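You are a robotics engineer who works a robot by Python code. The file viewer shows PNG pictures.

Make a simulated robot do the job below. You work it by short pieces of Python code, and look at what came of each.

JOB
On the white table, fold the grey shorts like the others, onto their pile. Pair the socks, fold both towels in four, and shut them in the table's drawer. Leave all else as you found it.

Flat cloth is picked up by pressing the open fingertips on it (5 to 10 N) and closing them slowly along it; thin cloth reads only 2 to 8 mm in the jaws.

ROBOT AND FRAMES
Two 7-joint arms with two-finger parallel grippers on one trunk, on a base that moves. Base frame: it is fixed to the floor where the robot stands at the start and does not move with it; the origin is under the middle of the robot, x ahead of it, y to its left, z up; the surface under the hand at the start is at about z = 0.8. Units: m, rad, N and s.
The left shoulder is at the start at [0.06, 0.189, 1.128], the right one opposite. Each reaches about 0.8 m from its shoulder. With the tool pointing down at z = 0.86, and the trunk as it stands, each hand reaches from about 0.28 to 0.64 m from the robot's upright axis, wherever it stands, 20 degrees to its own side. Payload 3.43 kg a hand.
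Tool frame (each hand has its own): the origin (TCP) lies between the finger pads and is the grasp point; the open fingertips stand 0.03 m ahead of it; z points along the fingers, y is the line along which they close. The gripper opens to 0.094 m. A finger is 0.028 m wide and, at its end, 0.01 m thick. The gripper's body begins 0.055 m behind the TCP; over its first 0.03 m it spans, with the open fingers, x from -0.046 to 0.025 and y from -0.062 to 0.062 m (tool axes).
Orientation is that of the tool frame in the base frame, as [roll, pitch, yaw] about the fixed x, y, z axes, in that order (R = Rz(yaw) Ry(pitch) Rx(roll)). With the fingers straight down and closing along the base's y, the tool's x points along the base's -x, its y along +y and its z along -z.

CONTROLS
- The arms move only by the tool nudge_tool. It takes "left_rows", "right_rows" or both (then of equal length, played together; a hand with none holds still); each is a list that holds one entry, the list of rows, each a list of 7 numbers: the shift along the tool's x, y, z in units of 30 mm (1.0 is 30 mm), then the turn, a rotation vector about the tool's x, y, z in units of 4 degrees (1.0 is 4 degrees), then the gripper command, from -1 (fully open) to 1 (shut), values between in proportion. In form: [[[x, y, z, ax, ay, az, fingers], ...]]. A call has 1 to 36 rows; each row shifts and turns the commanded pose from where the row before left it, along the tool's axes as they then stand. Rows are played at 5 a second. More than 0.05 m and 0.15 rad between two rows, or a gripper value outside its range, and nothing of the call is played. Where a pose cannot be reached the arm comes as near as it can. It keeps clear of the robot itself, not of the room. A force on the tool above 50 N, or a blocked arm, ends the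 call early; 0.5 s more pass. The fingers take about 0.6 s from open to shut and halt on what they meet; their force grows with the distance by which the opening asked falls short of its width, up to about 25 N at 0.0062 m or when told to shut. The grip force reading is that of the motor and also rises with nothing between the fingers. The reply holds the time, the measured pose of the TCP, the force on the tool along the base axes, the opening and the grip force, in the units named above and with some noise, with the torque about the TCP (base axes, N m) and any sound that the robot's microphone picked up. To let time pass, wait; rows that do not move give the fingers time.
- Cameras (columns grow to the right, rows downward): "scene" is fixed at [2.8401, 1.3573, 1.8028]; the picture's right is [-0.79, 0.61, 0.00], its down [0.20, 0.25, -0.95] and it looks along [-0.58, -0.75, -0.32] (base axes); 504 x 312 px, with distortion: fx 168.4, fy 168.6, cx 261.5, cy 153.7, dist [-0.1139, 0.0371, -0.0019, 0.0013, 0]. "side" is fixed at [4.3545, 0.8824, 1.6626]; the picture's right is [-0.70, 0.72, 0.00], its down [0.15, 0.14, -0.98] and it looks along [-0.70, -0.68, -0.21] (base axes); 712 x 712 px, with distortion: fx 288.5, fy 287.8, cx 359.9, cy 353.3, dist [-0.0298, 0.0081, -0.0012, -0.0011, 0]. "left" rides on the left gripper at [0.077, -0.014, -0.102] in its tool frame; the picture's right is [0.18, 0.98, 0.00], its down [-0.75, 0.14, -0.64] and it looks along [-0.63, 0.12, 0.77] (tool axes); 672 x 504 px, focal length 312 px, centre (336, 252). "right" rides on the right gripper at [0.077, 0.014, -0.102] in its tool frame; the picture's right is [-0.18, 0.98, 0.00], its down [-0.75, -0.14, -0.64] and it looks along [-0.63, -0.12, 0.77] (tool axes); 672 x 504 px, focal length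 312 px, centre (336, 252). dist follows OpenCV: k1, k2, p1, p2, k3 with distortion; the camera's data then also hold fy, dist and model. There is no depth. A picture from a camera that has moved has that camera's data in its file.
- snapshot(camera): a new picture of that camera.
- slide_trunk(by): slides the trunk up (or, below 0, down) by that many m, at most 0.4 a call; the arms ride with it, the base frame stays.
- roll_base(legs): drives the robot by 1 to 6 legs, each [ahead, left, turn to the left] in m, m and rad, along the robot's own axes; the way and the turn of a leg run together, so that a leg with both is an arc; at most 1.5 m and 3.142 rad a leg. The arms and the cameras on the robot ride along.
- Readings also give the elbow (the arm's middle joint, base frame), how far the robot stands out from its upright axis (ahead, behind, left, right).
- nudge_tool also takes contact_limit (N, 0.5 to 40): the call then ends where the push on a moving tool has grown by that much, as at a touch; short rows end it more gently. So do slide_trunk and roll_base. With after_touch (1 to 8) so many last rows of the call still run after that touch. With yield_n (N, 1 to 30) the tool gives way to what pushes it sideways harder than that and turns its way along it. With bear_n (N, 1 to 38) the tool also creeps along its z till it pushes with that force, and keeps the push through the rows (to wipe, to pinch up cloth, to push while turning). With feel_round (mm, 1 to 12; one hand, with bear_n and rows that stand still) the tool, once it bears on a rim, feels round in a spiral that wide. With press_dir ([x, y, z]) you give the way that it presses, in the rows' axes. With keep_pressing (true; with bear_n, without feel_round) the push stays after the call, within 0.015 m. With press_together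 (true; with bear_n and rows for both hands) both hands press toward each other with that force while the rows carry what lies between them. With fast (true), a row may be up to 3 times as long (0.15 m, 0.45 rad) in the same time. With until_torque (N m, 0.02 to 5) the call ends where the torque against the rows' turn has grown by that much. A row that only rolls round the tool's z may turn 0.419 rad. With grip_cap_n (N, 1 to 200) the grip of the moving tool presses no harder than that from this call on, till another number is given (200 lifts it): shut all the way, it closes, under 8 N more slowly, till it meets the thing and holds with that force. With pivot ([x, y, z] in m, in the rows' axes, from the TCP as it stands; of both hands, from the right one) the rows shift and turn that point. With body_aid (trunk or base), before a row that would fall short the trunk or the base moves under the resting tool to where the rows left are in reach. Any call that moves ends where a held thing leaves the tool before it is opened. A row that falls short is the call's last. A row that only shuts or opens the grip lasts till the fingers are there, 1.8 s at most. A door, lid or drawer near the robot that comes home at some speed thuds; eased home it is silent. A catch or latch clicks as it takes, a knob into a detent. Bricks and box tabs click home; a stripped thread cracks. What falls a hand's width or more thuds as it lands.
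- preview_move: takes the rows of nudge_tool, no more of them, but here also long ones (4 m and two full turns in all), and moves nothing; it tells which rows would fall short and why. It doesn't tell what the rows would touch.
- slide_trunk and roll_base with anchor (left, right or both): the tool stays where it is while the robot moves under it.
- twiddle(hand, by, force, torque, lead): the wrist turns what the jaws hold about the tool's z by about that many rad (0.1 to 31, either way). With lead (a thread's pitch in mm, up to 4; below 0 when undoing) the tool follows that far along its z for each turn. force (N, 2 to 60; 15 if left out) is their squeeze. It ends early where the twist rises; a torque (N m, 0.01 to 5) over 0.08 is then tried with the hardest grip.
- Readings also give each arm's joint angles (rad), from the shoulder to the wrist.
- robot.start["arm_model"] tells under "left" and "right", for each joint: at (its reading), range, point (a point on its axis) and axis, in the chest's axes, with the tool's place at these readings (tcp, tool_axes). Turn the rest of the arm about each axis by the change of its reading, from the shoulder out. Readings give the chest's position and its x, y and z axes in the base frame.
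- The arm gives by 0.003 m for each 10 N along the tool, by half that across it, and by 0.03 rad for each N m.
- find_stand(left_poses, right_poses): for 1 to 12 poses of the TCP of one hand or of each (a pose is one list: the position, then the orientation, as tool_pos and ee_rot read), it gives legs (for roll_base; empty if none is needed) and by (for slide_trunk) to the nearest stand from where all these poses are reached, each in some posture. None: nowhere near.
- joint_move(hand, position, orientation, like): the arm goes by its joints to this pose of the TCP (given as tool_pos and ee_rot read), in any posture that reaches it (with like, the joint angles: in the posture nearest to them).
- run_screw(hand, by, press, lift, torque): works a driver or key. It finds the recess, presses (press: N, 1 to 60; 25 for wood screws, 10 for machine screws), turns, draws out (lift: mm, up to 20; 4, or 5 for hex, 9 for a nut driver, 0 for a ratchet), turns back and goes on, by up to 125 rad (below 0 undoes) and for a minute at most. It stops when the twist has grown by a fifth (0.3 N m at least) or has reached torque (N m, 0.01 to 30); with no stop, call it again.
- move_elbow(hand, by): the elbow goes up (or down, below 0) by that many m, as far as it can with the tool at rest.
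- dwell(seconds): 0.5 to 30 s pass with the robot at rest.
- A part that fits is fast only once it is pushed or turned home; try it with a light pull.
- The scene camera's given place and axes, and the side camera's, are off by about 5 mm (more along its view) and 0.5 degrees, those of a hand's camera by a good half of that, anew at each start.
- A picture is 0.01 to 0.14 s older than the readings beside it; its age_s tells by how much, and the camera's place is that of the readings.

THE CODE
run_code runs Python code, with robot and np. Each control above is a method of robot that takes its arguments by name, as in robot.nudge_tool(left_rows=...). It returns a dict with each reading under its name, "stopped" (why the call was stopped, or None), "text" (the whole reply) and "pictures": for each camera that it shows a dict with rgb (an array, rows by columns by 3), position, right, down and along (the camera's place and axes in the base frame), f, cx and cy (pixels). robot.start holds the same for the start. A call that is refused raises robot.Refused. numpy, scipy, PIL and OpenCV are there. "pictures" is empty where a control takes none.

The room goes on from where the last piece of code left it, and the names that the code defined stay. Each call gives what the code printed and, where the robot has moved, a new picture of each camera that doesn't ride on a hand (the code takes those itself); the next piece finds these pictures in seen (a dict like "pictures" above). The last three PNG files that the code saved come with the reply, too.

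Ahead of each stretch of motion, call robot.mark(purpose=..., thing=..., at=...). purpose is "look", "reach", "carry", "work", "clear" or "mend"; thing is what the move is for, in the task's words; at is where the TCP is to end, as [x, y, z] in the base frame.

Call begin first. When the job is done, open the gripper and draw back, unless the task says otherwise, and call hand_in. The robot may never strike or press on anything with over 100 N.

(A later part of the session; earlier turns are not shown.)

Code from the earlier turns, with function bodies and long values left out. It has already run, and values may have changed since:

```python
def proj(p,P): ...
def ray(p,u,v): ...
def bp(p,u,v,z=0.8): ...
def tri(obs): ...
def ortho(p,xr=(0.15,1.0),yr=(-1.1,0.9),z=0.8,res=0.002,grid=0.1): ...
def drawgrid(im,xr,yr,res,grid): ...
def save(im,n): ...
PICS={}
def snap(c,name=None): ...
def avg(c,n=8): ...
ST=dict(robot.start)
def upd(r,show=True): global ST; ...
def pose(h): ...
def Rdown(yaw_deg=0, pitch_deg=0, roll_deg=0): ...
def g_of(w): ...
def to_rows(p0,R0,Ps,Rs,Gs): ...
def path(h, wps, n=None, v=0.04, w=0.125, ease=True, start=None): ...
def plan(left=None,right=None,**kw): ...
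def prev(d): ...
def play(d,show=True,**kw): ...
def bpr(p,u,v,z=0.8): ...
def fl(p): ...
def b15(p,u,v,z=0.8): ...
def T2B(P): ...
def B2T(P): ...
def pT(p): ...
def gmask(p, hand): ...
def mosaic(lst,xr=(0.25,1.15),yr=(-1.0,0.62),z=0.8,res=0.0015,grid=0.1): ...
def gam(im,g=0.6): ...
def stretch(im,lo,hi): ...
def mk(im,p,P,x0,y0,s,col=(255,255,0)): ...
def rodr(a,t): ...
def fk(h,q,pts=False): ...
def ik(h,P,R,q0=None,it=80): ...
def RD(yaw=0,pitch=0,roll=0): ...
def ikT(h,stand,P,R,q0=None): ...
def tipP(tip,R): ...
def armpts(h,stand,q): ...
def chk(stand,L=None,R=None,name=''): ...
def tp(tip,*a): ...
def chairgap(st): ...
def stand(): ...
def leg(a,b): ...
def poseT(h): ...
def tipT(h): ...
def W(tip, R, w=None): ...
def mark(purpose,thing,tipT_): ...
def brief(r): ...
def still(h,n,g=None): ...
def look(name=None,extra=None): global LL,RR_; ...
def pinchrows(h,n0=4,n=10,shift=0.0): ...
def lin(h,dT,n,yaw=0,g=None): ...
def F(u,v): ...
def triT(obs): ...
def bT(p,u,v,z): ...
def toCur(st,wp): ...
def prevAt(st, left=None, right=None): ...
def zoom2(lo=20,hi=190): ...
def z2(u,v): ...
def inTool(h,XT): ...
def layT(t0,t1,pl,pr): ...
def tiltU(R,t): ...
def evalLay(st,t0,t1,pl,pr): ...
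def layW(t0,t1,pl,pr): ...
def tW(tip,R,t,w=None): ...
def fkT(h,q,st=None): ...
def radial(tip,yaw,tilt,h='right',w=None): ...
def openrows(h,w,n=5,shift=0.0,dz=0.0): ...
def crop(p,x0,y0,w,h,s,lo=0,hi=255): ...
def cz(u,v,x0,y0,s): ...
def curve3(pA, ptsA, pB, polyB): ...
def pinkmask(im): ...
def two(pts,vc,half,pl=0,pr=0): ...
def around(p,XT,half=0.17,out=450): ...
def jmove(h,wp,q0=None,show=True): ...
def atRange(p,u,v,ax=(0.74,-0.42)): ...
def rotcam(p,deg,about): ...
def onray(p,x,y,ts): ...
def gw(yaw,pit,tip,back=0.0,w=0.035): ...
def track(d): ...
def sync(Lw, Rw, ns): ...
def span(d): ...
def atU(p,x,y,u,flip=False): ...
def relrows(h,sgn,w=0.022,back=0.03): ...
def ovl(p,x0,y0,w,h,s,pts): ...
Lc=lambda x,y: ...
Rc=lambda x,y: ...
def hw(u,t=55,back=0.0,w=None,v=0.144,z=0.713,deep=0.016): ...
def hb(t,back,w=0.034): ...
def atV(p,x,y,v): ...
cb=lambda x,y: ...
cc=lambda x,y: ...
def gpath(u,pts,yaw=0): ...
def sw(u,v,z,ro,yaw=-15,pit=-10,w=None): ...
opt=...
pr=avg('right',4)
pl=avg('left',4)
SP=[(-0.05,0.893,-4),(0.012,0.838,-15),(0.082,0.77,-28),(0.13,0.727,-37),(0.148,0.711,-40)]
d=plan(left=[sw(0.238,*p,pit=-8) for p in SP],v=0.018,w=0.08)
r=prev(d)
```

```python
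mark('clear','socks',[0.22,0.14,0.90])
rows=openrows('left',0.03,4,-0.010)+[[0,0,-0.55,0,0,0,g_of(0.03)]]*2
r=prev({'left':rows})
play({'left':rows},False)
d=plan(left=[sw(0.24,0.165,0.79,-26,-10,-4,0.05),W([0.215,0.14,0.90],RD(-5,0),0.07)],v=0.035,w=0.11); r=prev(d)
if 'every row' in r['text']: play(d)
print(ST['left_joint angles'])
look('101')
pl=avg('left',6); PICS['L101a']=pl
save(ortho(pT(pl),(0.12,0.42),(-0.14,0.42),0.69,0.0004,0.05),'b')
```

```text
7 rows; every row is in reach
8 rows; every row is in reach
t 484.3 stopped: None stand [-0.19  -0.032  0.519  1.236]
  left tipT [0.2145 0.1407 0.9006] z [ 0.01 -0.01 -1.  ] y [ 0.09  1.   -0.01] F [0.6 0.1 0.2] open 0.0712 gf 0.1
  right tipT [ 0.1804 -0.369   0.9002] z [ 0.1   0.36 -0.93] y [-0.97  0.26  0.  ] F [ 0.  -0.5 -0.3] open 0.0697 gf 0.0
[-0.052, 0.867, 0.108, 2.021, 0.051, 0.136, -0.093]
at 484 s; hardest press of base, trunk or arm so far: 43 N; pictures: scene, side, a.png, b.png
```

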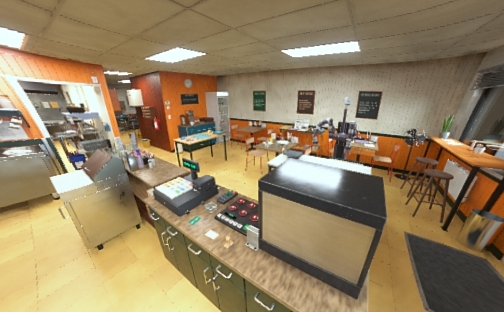

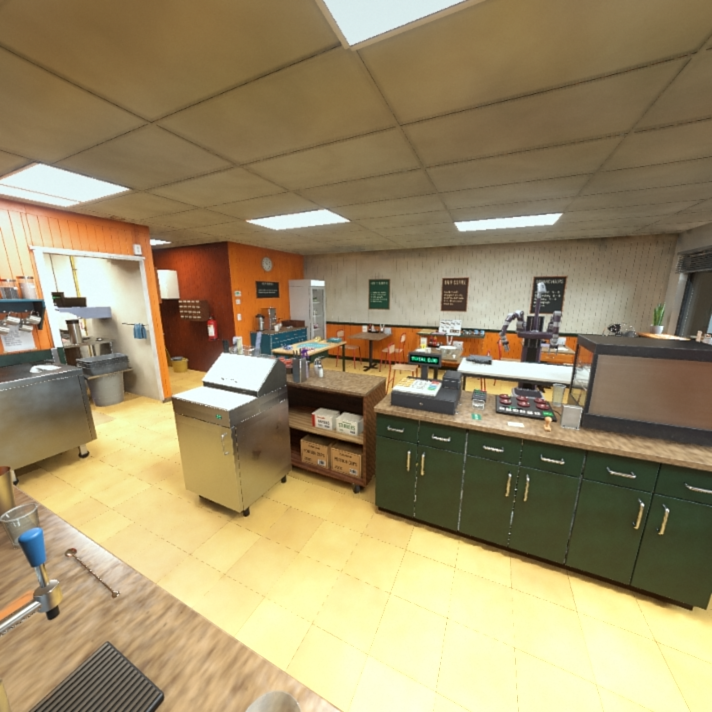

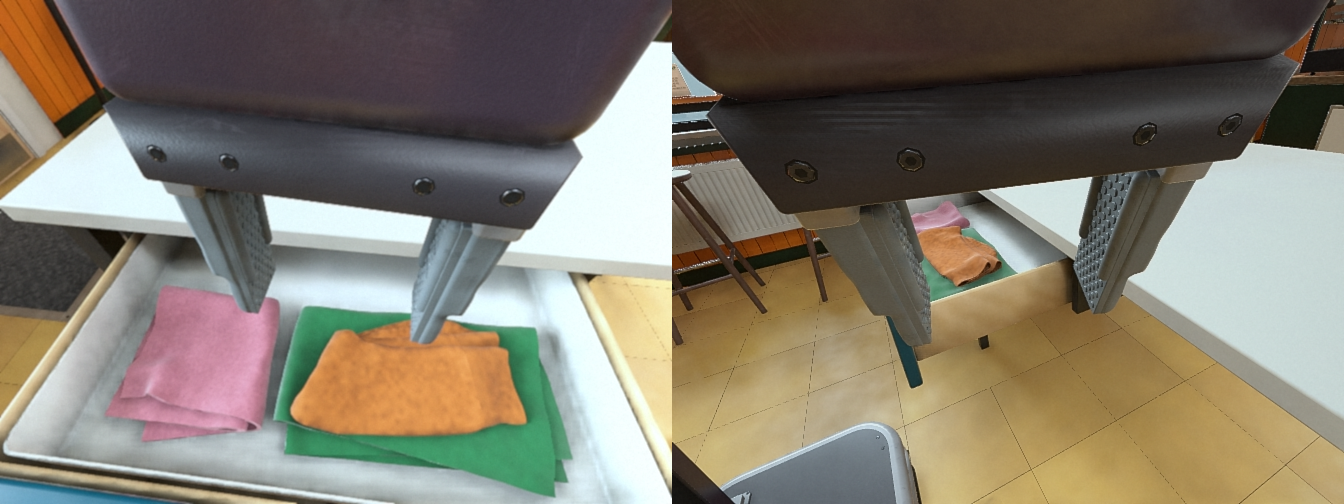

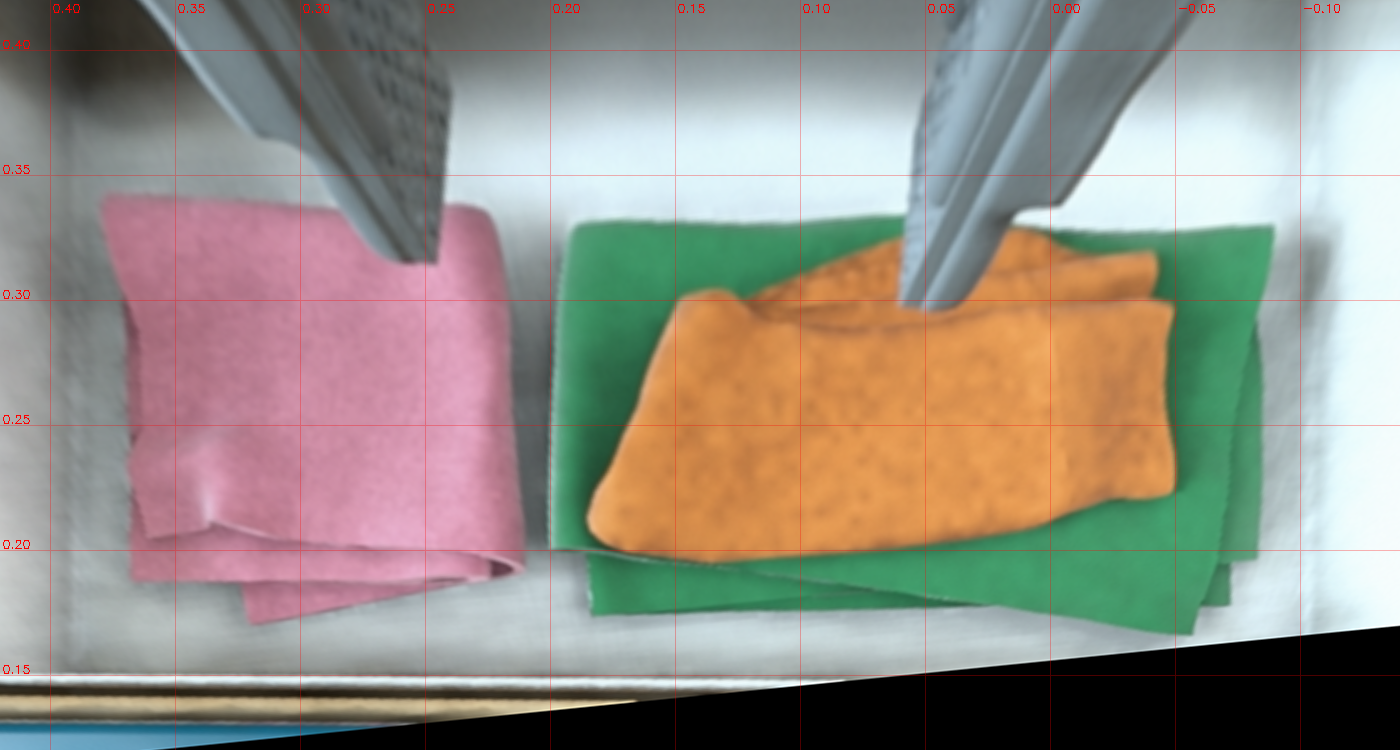

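```python
pr=avg('right',4); save(np.hstack([crop(pr,230,190,120,110,6,0,200),crop(pl,280,290,180,165,4)]),'b')
# heights of the socks' heel and cuffs
for nm,a,b in(('cuff near',(527,422),(314,284)),('cuff far',(507,351),(326,262)),('heel far',(345,331),(288,227))):
    print(nm,triT([(pl,*a),(pr,*b)]))
PU=lambda u,z=0.732,p=60,w=0.0: W([u,0.143,z],RD(0,p),w)
for st in((-0.27,-0.04,0,1.236),(-0.30,-0.04,0,1.236),(-0.27,-0.04,0,1.17),(-0.30,-0.04,0,1.17)):
    prevAt(st,[PU(0.10,0.86,20),PU(0.07,0.80,42),PU(0.08,0.732),PU(0.2),PU(0.3),PU(0.365)],None)
```

```text
cuff near (array([ 0.2474, -0.0569,  0.6874]), np.float64(23.8))
cuff far (array([ 0.2944, -0.0386,  0.7134]), np.float64(7.8))
heel far (array([0.2871, 0.1365, 0.7214]), np.float64(0.4))
(-0.27, -0.04, 0, 1.236) every row is in reach
(-0.3, -0.04, 0, 1.236) every row is in reach
(-0.27, -0.04, 0, 1.17) left hand would fall short: row 2, 3 (row 2: the arm would meet the robot's body; short by 0.011 m and 0.052 rad; another posture of the arm reaches the last pose; )
(-0.3, -0.04, 0, 1.17) every row is in reach
at 484 s; hardest press of base, trunk or arm so far: 43 N; pictures: scene, side, b.png
```

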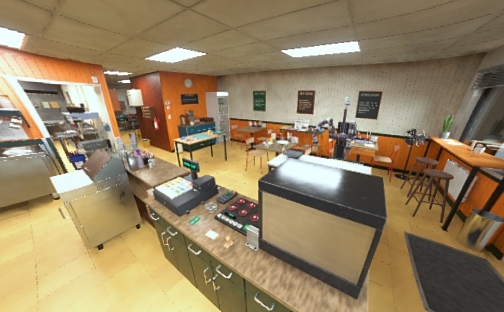

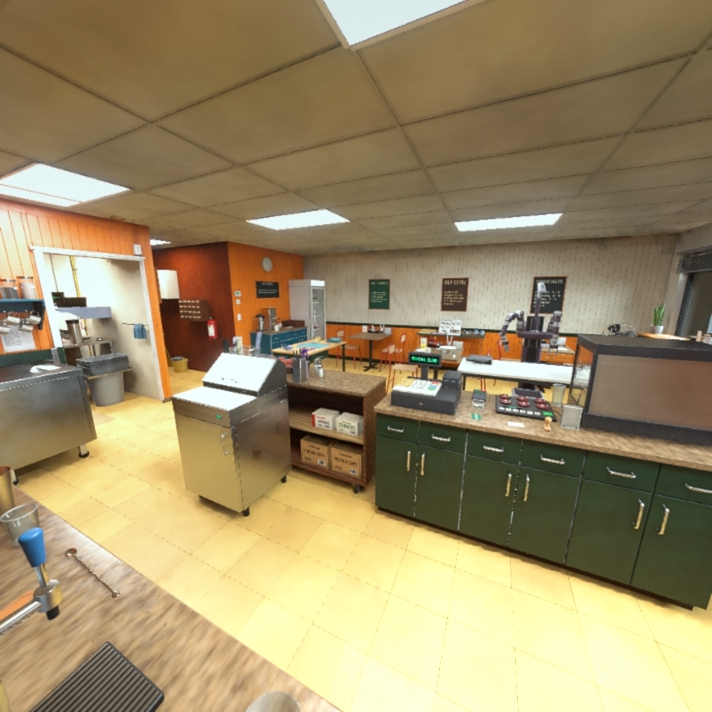

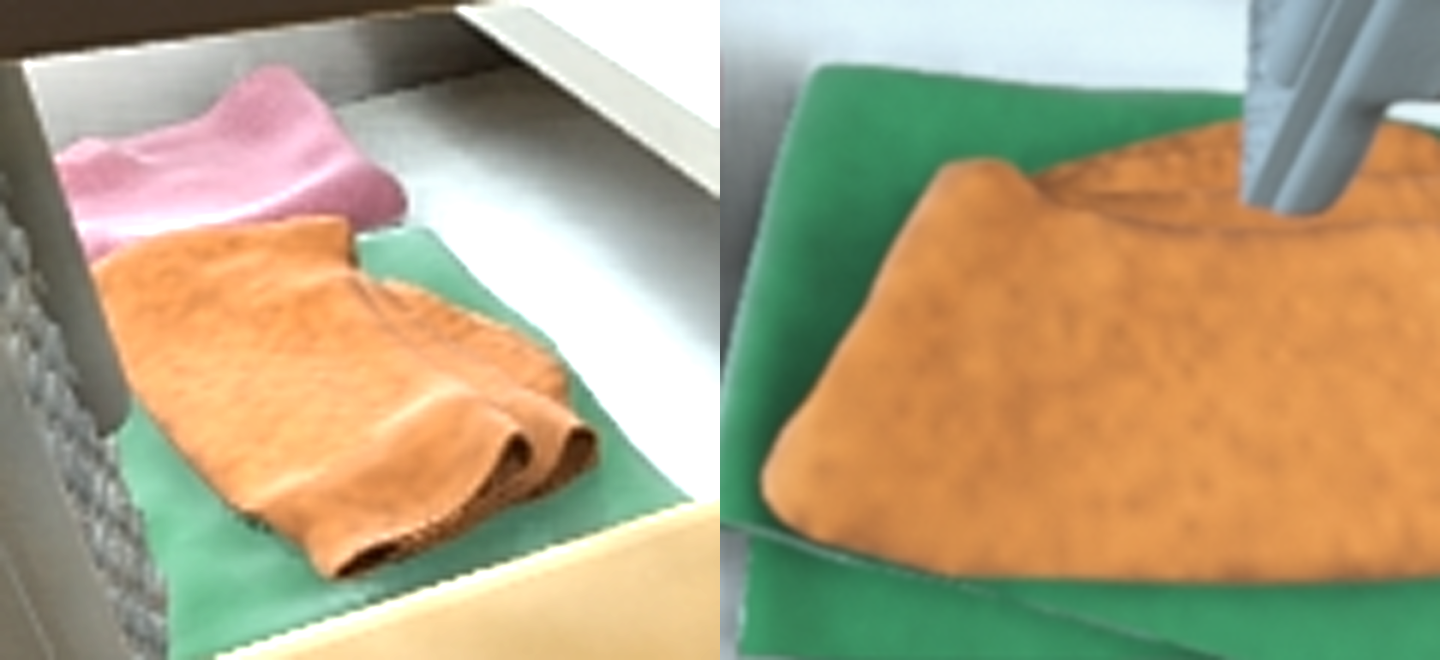

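```python
mark('reach','drawer',[0.10,0.143,0.733])
upd(robot.roll_base(legs=[leg(stand(),(-0.285,-0.04,0))]),False)
d=plan(left=[PU(0.095,0.86,18,0.05),PU(0.068,0.80,42,0.02),PU(0.082,0.735,60,0.0)],v=0.035,w=0.12); r=prev(d)
r2=prev(plan(left=[PU(0.095,0.86,18,0.05),PU(0.068,0.80,42,0.02),PU(0.082,0.735,60,0.0),PU(0.365,0.735)],v=0.035,w=0.12))
if 'every row' in r['text'] and 'every row' in r2['text']:
    play(d); print(ST['left_joint angles'])
look('102')
```

```text
10 rows; every row is in reach
20 rows; every row is in reach
t 489.4 stopped: None stand [-0.287 -0.039  0.013  1.239]
  left tipT [0.0818 0.143  0.7351] z [ 0.87 -0.   -0.5 ] y [0. 1. 0.] F [-0.9 -0.2  0.6] open 0.0 gf 19.7
  right tipT [ 0.0804 -0.3794  0.9002] z [ 0.1   0.36 -0.93] y [-0.96  0.27  0.  ] F [-0.1 -0.6 -0.3] open 0.0697 gf 0.1
[-0.065, 1.41, 1.237, 0.977, 0.056, -1.534, 0.03]
at 489 s; hardest press of base, trunk or arm so far: 43 N; pictures: scene, side, a.png
```

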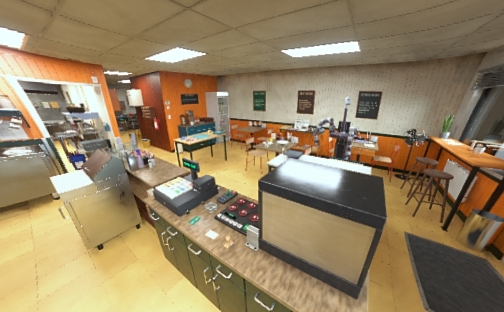

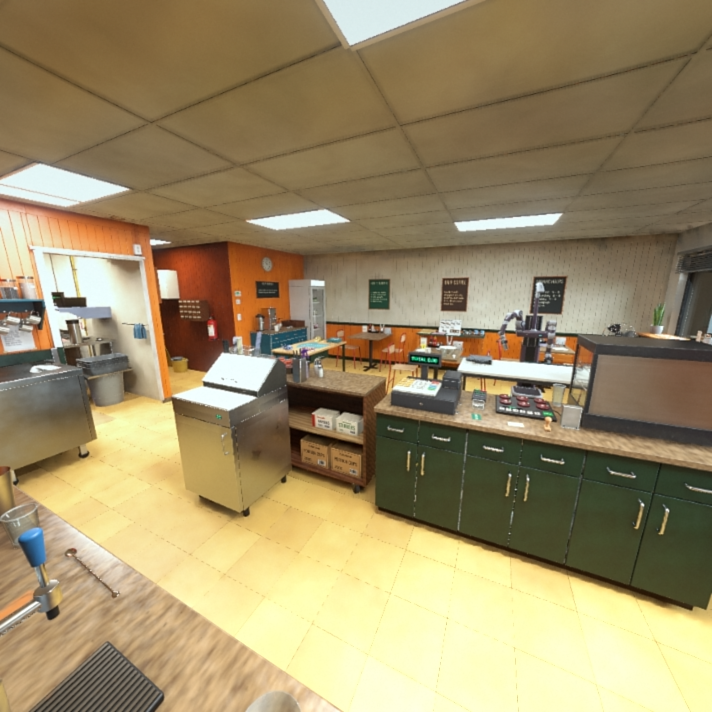

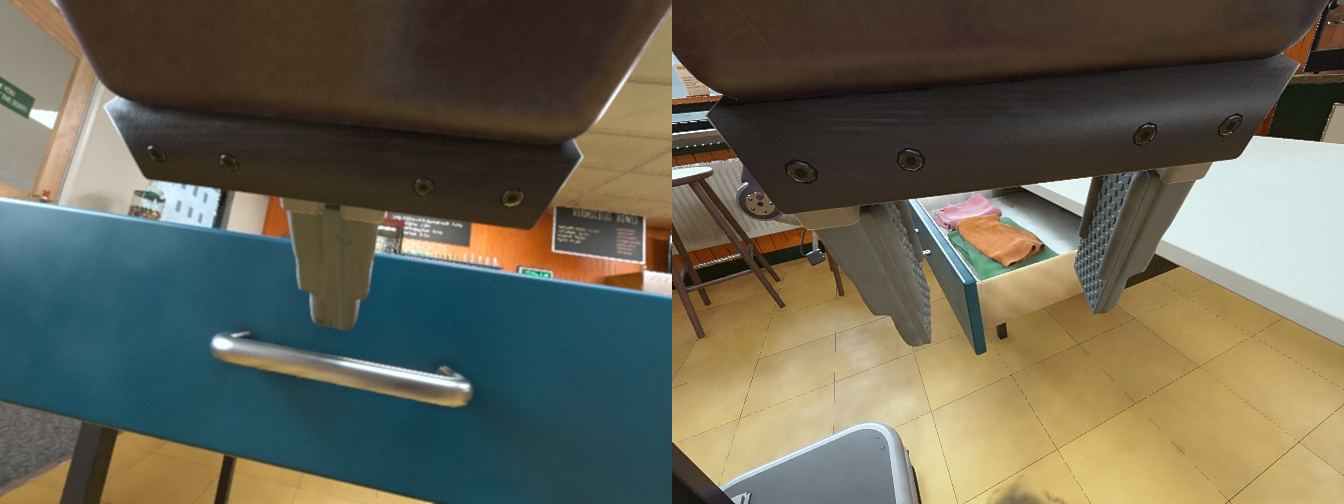

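```python
print(tipT('left'), tipT('right'), stand())
look('a')
```

```text
[0.08181214 0.14301927 0.73514687] [ 0.08036231 -0.37937091  0.90016241] (np.float64(-0.2870954182529794), np.float64(-0.039481904945769926), np.float64(0.012905807944104453), np.float64(1.2387))
at 489 s; hardest press of base, trunk or arm so far: 43 N; pictures: a.png
```

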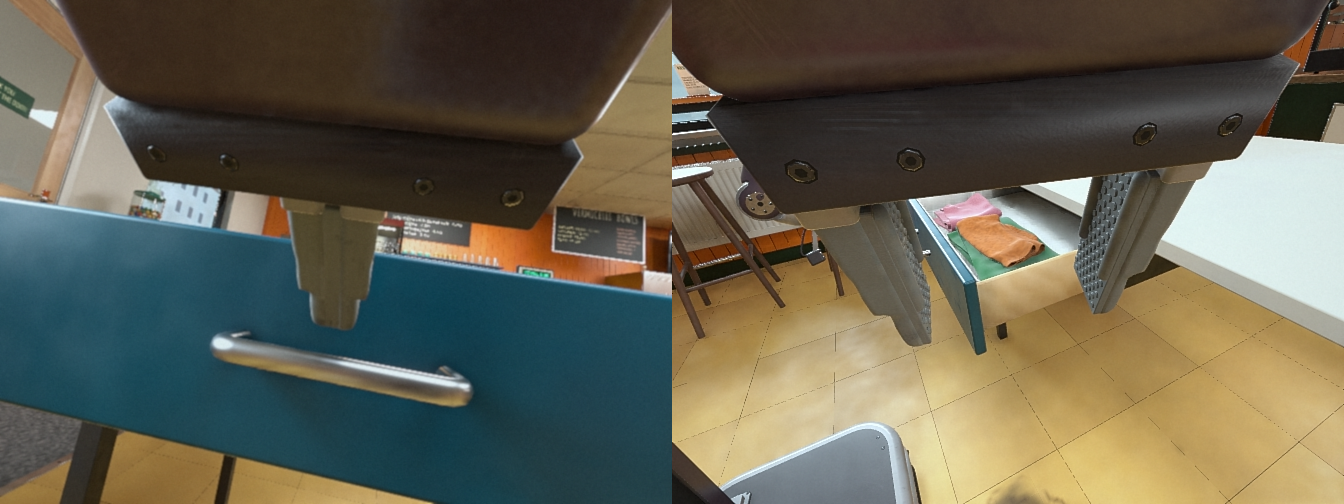

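```python
mark('work','drawer',[0.358,0.143,0.735])
d={'left':lin('left',[0.335-tipT('left')[0],0,0],21)}
r=play(d)
print(tipT('left'))
look('b')
```

```text
t 493.9 stopped: None stand [-0.289 -0.039  0.013  1.239]
  left tipT [0.3296 0.1434 0.7328] z [ 0.86  0.   -0.5 ] y [-0.  1.  0.] F [-13.8   1.6   3.5] open 0.0 gf 19.4
  right tipT [ 0.0798 -0.3794  0.9004] z [ 0.1   0.36 -0.93] y [-0.96  0.27 -0.  ] F [-0.4 -0.5 -0.3] open 0.0697 gf 0.0
[0.32961306 0.14340636 0.73276573]
at 494 s; hardest press of base, trunk or arm so far: 43 N; pictures: scene, side, a.png
```

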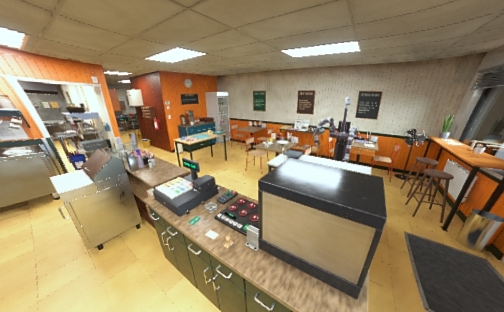

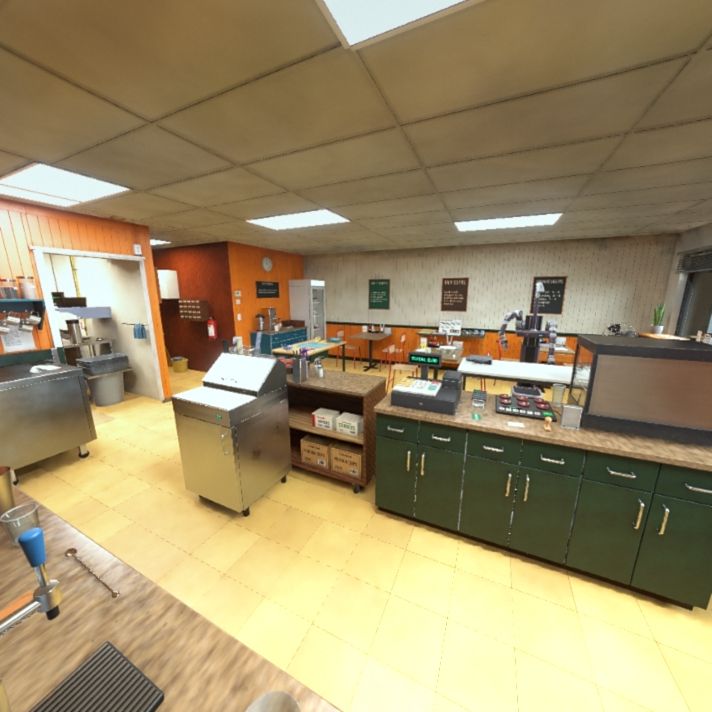

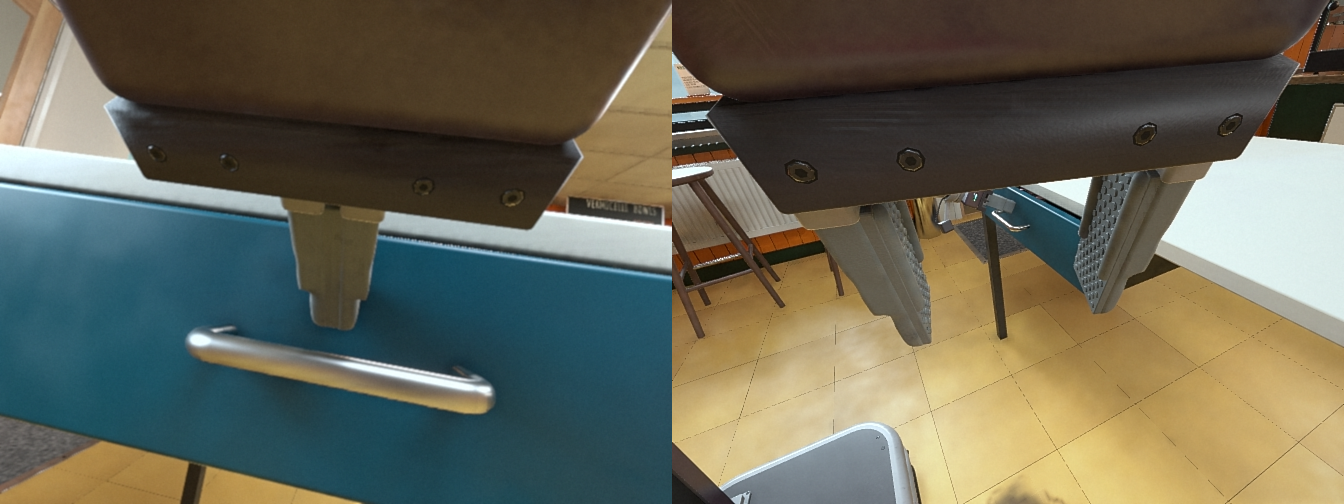

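```python
d={'left':lin('left',[0.042,0,0],12)}
r=play(d,contact_limit=9)
print(r['text'])
print(tipT('left'))
look('c')
```

```text
t 496.6 stopped: stopped in row 11 (left hand): the force on the tool changed by as much as was asked; the commanded pose now lies on the row's line, as far along as the tool got stand [-0.288 -0.039 -0.003  1.239]
  left tipT [0.3571 0.1435 0.7334] z [ 0.86  0.   -0.51] y [0.   1.   0.01] F [-4.5  0.2 -0.2] open 0.0 gf 19.4
  right tipT [ 0.0801 -0.3795  0.9003] z [ 0.1   0.36 -0.93] y [-0.96  0.27  0.  ] F [-0.5 -0.6 -0.3] open 0.0697 gf 0.1
t: 496.6
left_tool_pos: [0.2665, 0.2435, 0.7486]
left_ee_rot: [3.131, 1.04, -2.82]
left_ft_force: [-4.3, -1.3, -0.2]
left_ft_torque: [-0.02, 0.0, 0.03]
left_opening: 0.0
left_gripper_force: 19.4
left_joint angles: [-0.017, 1.677, 0.56, 0.571, 0.026, -0.707, -0.016]
left_elbow: [-0.0172, 0.148, 1.0971]
right_tool_pos: [0.2, -0.344, 0.9281]
right_ee_rot: [3.141, 0.384, -1.511]
right_ft_force: [-0.3, -0.7, -0.3]
right_ft_torque: [0.1, -0.02, -0.02]
right_opening: 0.0697
right_gripper_force: 0.1
right_joint angles: [0.693, 0.412, 1.168, 1.119, 0.565, 0.689, -2.477]
right_elbow: [0.066, -0.368, 1.3491]
left joints allow a turn about the tool's z of: [2.967, -2.967]
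trunk travel left (down, up): [-0.811, 0.179]
robot x, y, heading: [-0.26, -0.1309, 0.336]
stands out: [0.65, 0.26, 0.26, 0.48]
chest position: [-0.2592, -0.1309, 1.2386]
chest axes: [[0.9455, 0.3255, -0.0006], [-0.3255, 0.9455, 0.0008], [0.0009, -0.0006, 1.0]]
heard: thud
hardest press of base, trunk or arm so far: 43 N
stops so far: 1
stopped in row 11 (left hand): the force on the tool changed by as much as was asked; the commanded pose now lies on the row's line, as far along as the tool got
[0.35712911 0.1435284  0.73341424]
at 497 s; hardest press of base, trunk or arm so far: 43 N; pictures: scene, side, a.png
```

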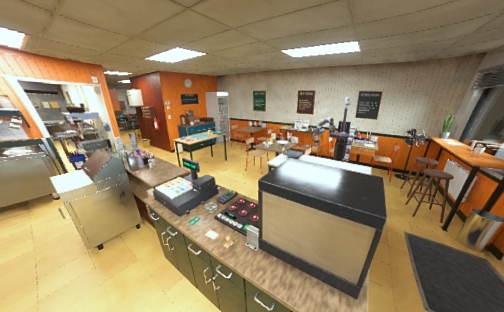

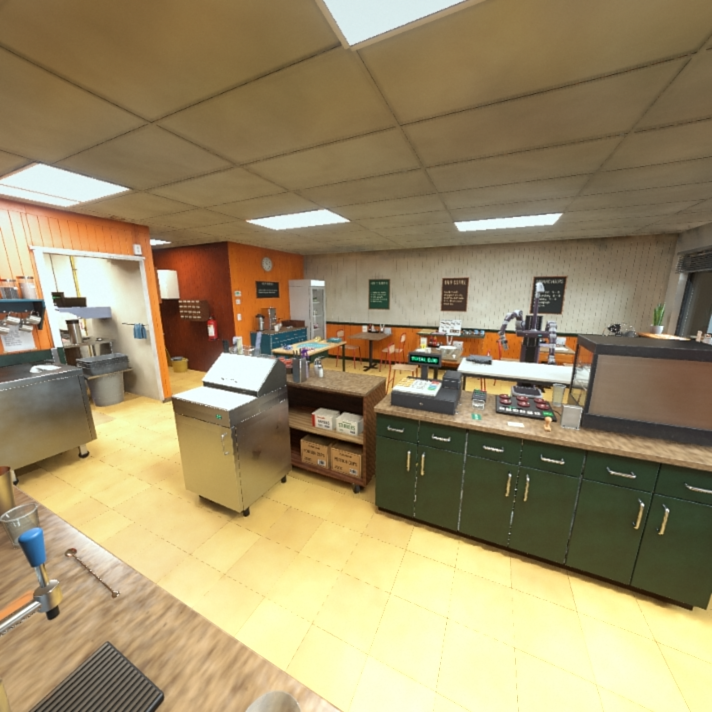

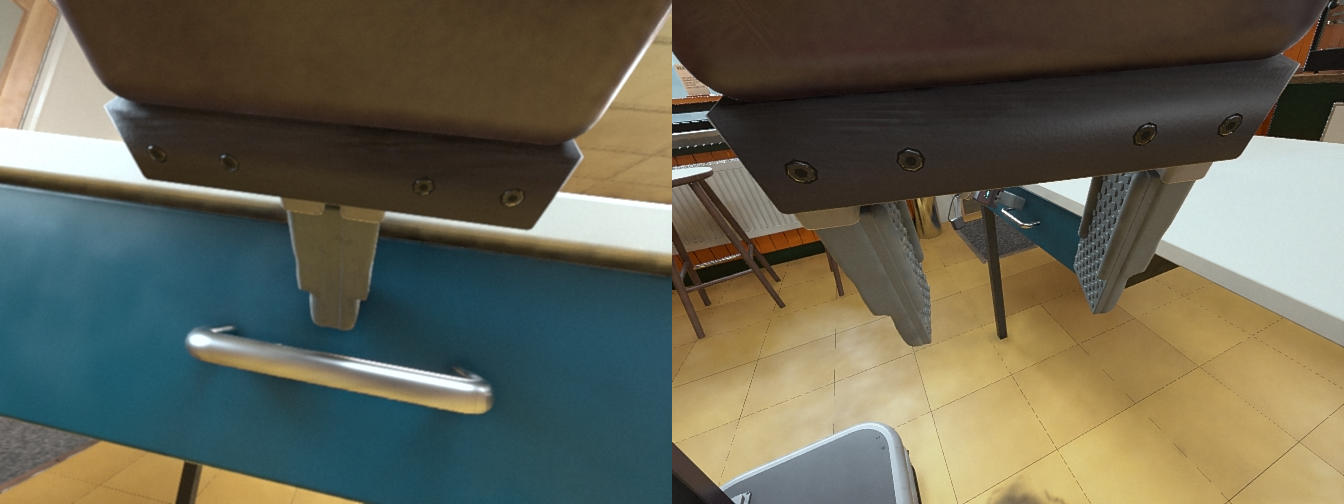

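```python
tgt=[0.18,0.143,0.80]
d=plan(left=[W([0.29,0.143,0.745],RD(0,60),0.02),W(tgt,RD(0,55),0.094)])
print(len(d['left']))
p=prev(d)
print(p['text'][:300] if isinstance(p,dict) else p)
```

```text
6
6 rows; every row is in reach
every row is in reach
at 497 s; hardest press of base, trunk or arm so far: 43 N; pictures: scene, side
```

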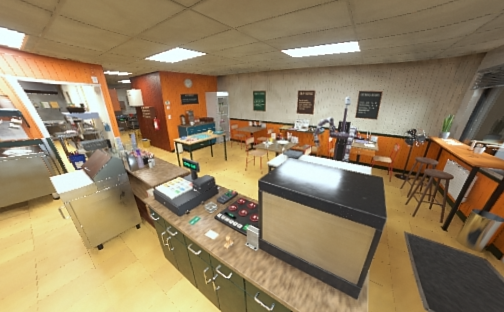

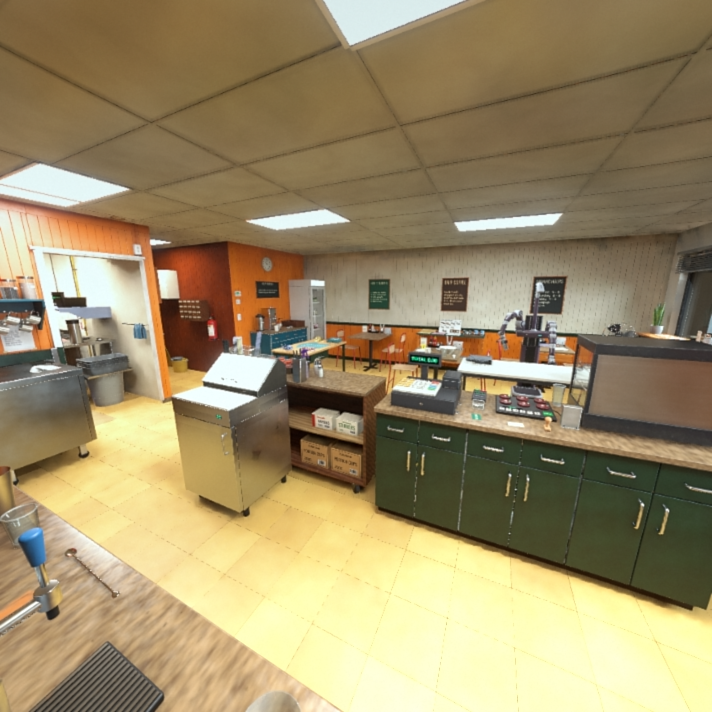

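```python
tgt=[0.16,0.143,0.90]
d=plan(left=[W([0.28,0.143,0.755],RD(0,58),0.02),W(tgt,RD(0,35),0.094)])
p=prev(d)
if 'every row' in p['text']:
    mark('clear','drawer',tgt)
    r=play(d)
    look('d')
```

```text
8 rows; every row is in reach
t 498.6 stopped: None stand [-0.287 -0.039  0.013  1.239]
  left tipT [0.1606 0.144  0.8988] z [ 0.58 -0.   -0.82] y [-0.01  1.   -0.01] F [ 0.1 -0.1  0.5] open 0.094 gf 0.1
  right tipT [ 0.0805 -0.3792  0.9004] z [ 0.1   0.36 -0.93] y [-0.96  0.27  0.  ] F [-0.1 -0.7 -0.3] open 0.0697 gf 0.0
at 499 s; hardest press of base, trunk or arm so far: 43 N; pictures: scene, side, a.png
```

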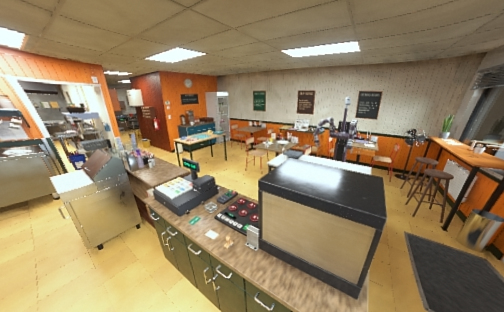

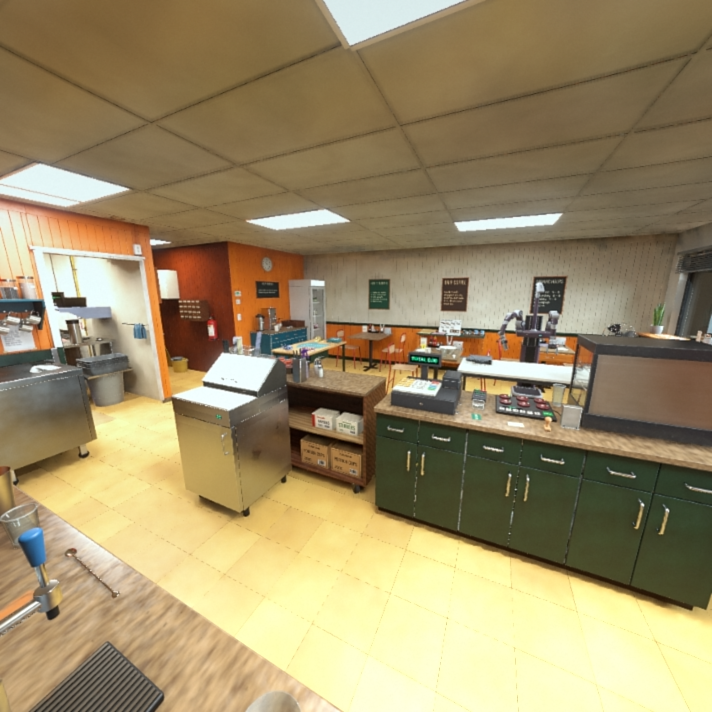

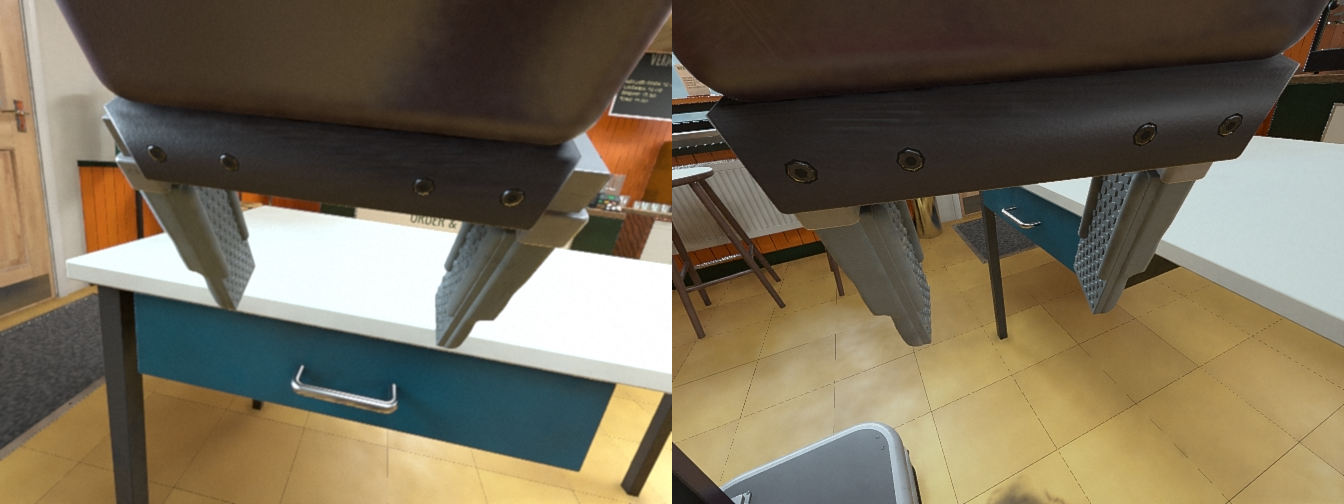

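```python
print([k for k in PICS.keys()][-8:])
from PIL import Image
S=np.mean([robot.snapshot(camera='side')['pictures']['side']['rgb'].astype(float) for _ in range(6)],0)
S0=robot.start['pictures']['side']['rgb'].astype(float)
im=np.vstack([S0[300:400,430:600],S[300:400,430:600]]).clip(0,255).astype(np.uint8)
Image.fromarray(im).resize((170*6,200*6),Image.LANCZOS).save('b.png')
```

```text
['La', 'Ra', 'Lb', 'Rb', 'Lc', 'Rc', 'Ld', 'Rd']
at 499 s; hardest press of base, trunk or arm so far: 43 N; pictures: b.png
```

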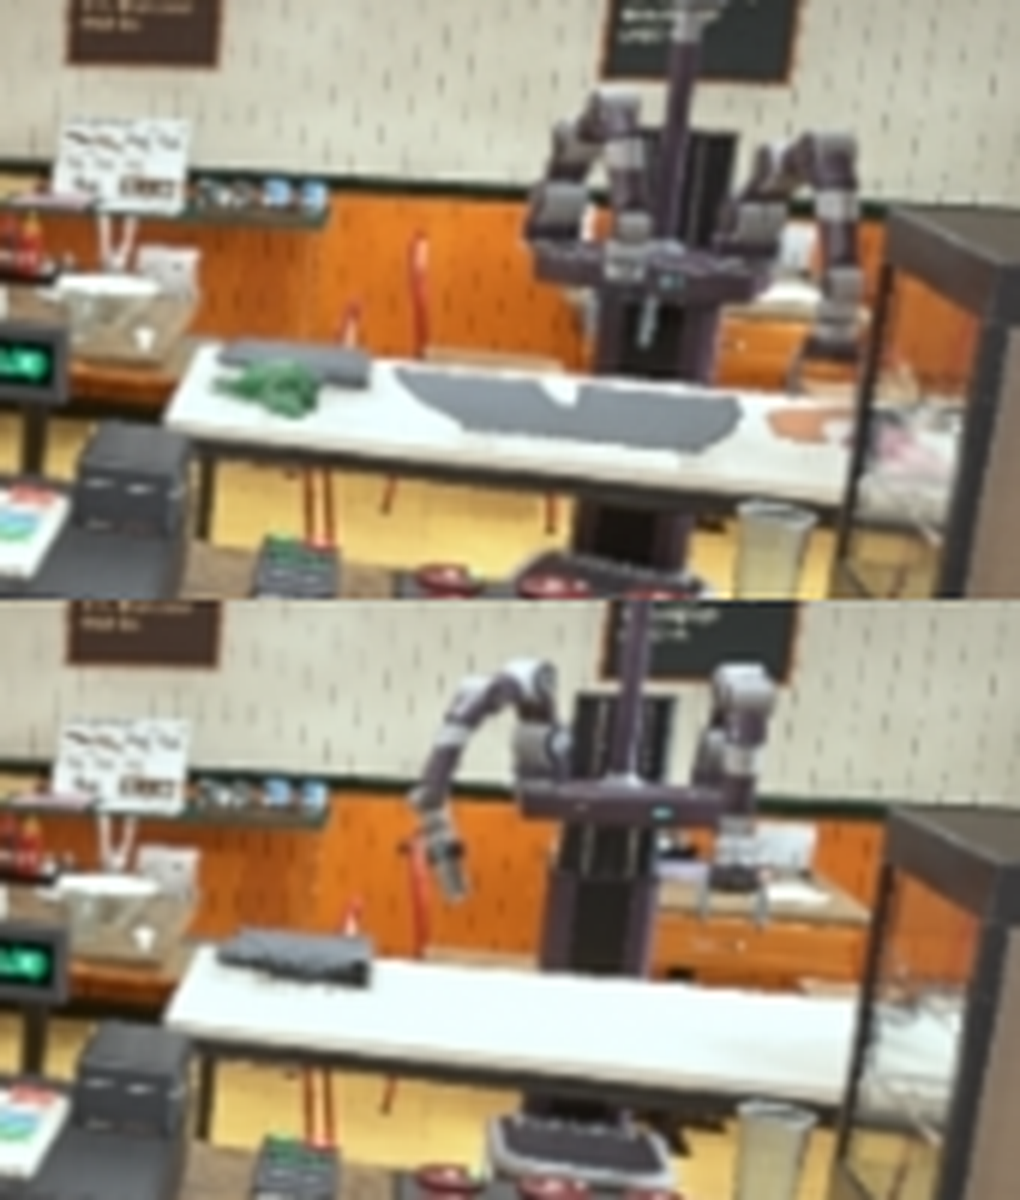

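```python
L,R=PICS['Ld'],PICS['Rd']
# bar ends (left, right) in the flipped pictures
print(triT([(L,295,384),(R,1004-672,212)]))
print(triT([(L,393,407),(R,1024-672,227)]))
save(np.hstack([crop(L,270,340,150,100,5),crop(R,280,170,150,100,5)]),'b')
```

```text
(array([0.3329, 0.1984, 0.7032]), np.float64(2.8))
(array([0.3277, 0.0811, 0.7053]), np.float64(1.9))
at 499 s; hardest press of base, trunk or arm so far: 43 N; pictures: b.png
```

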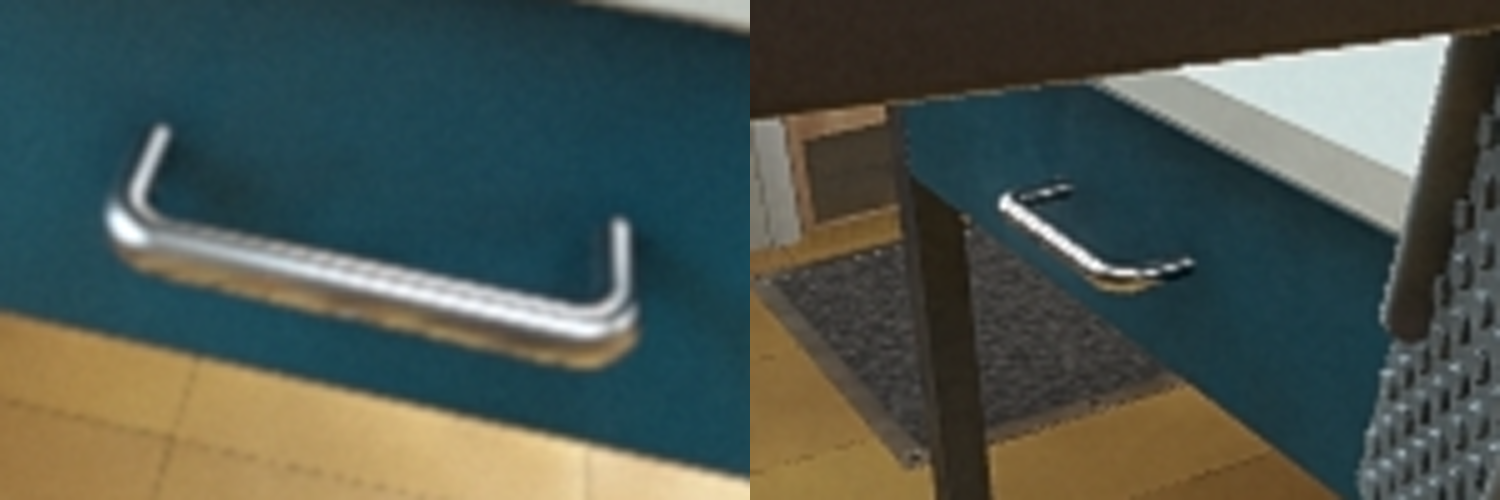

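Request:
hand_in()

```text
Handed in.
```

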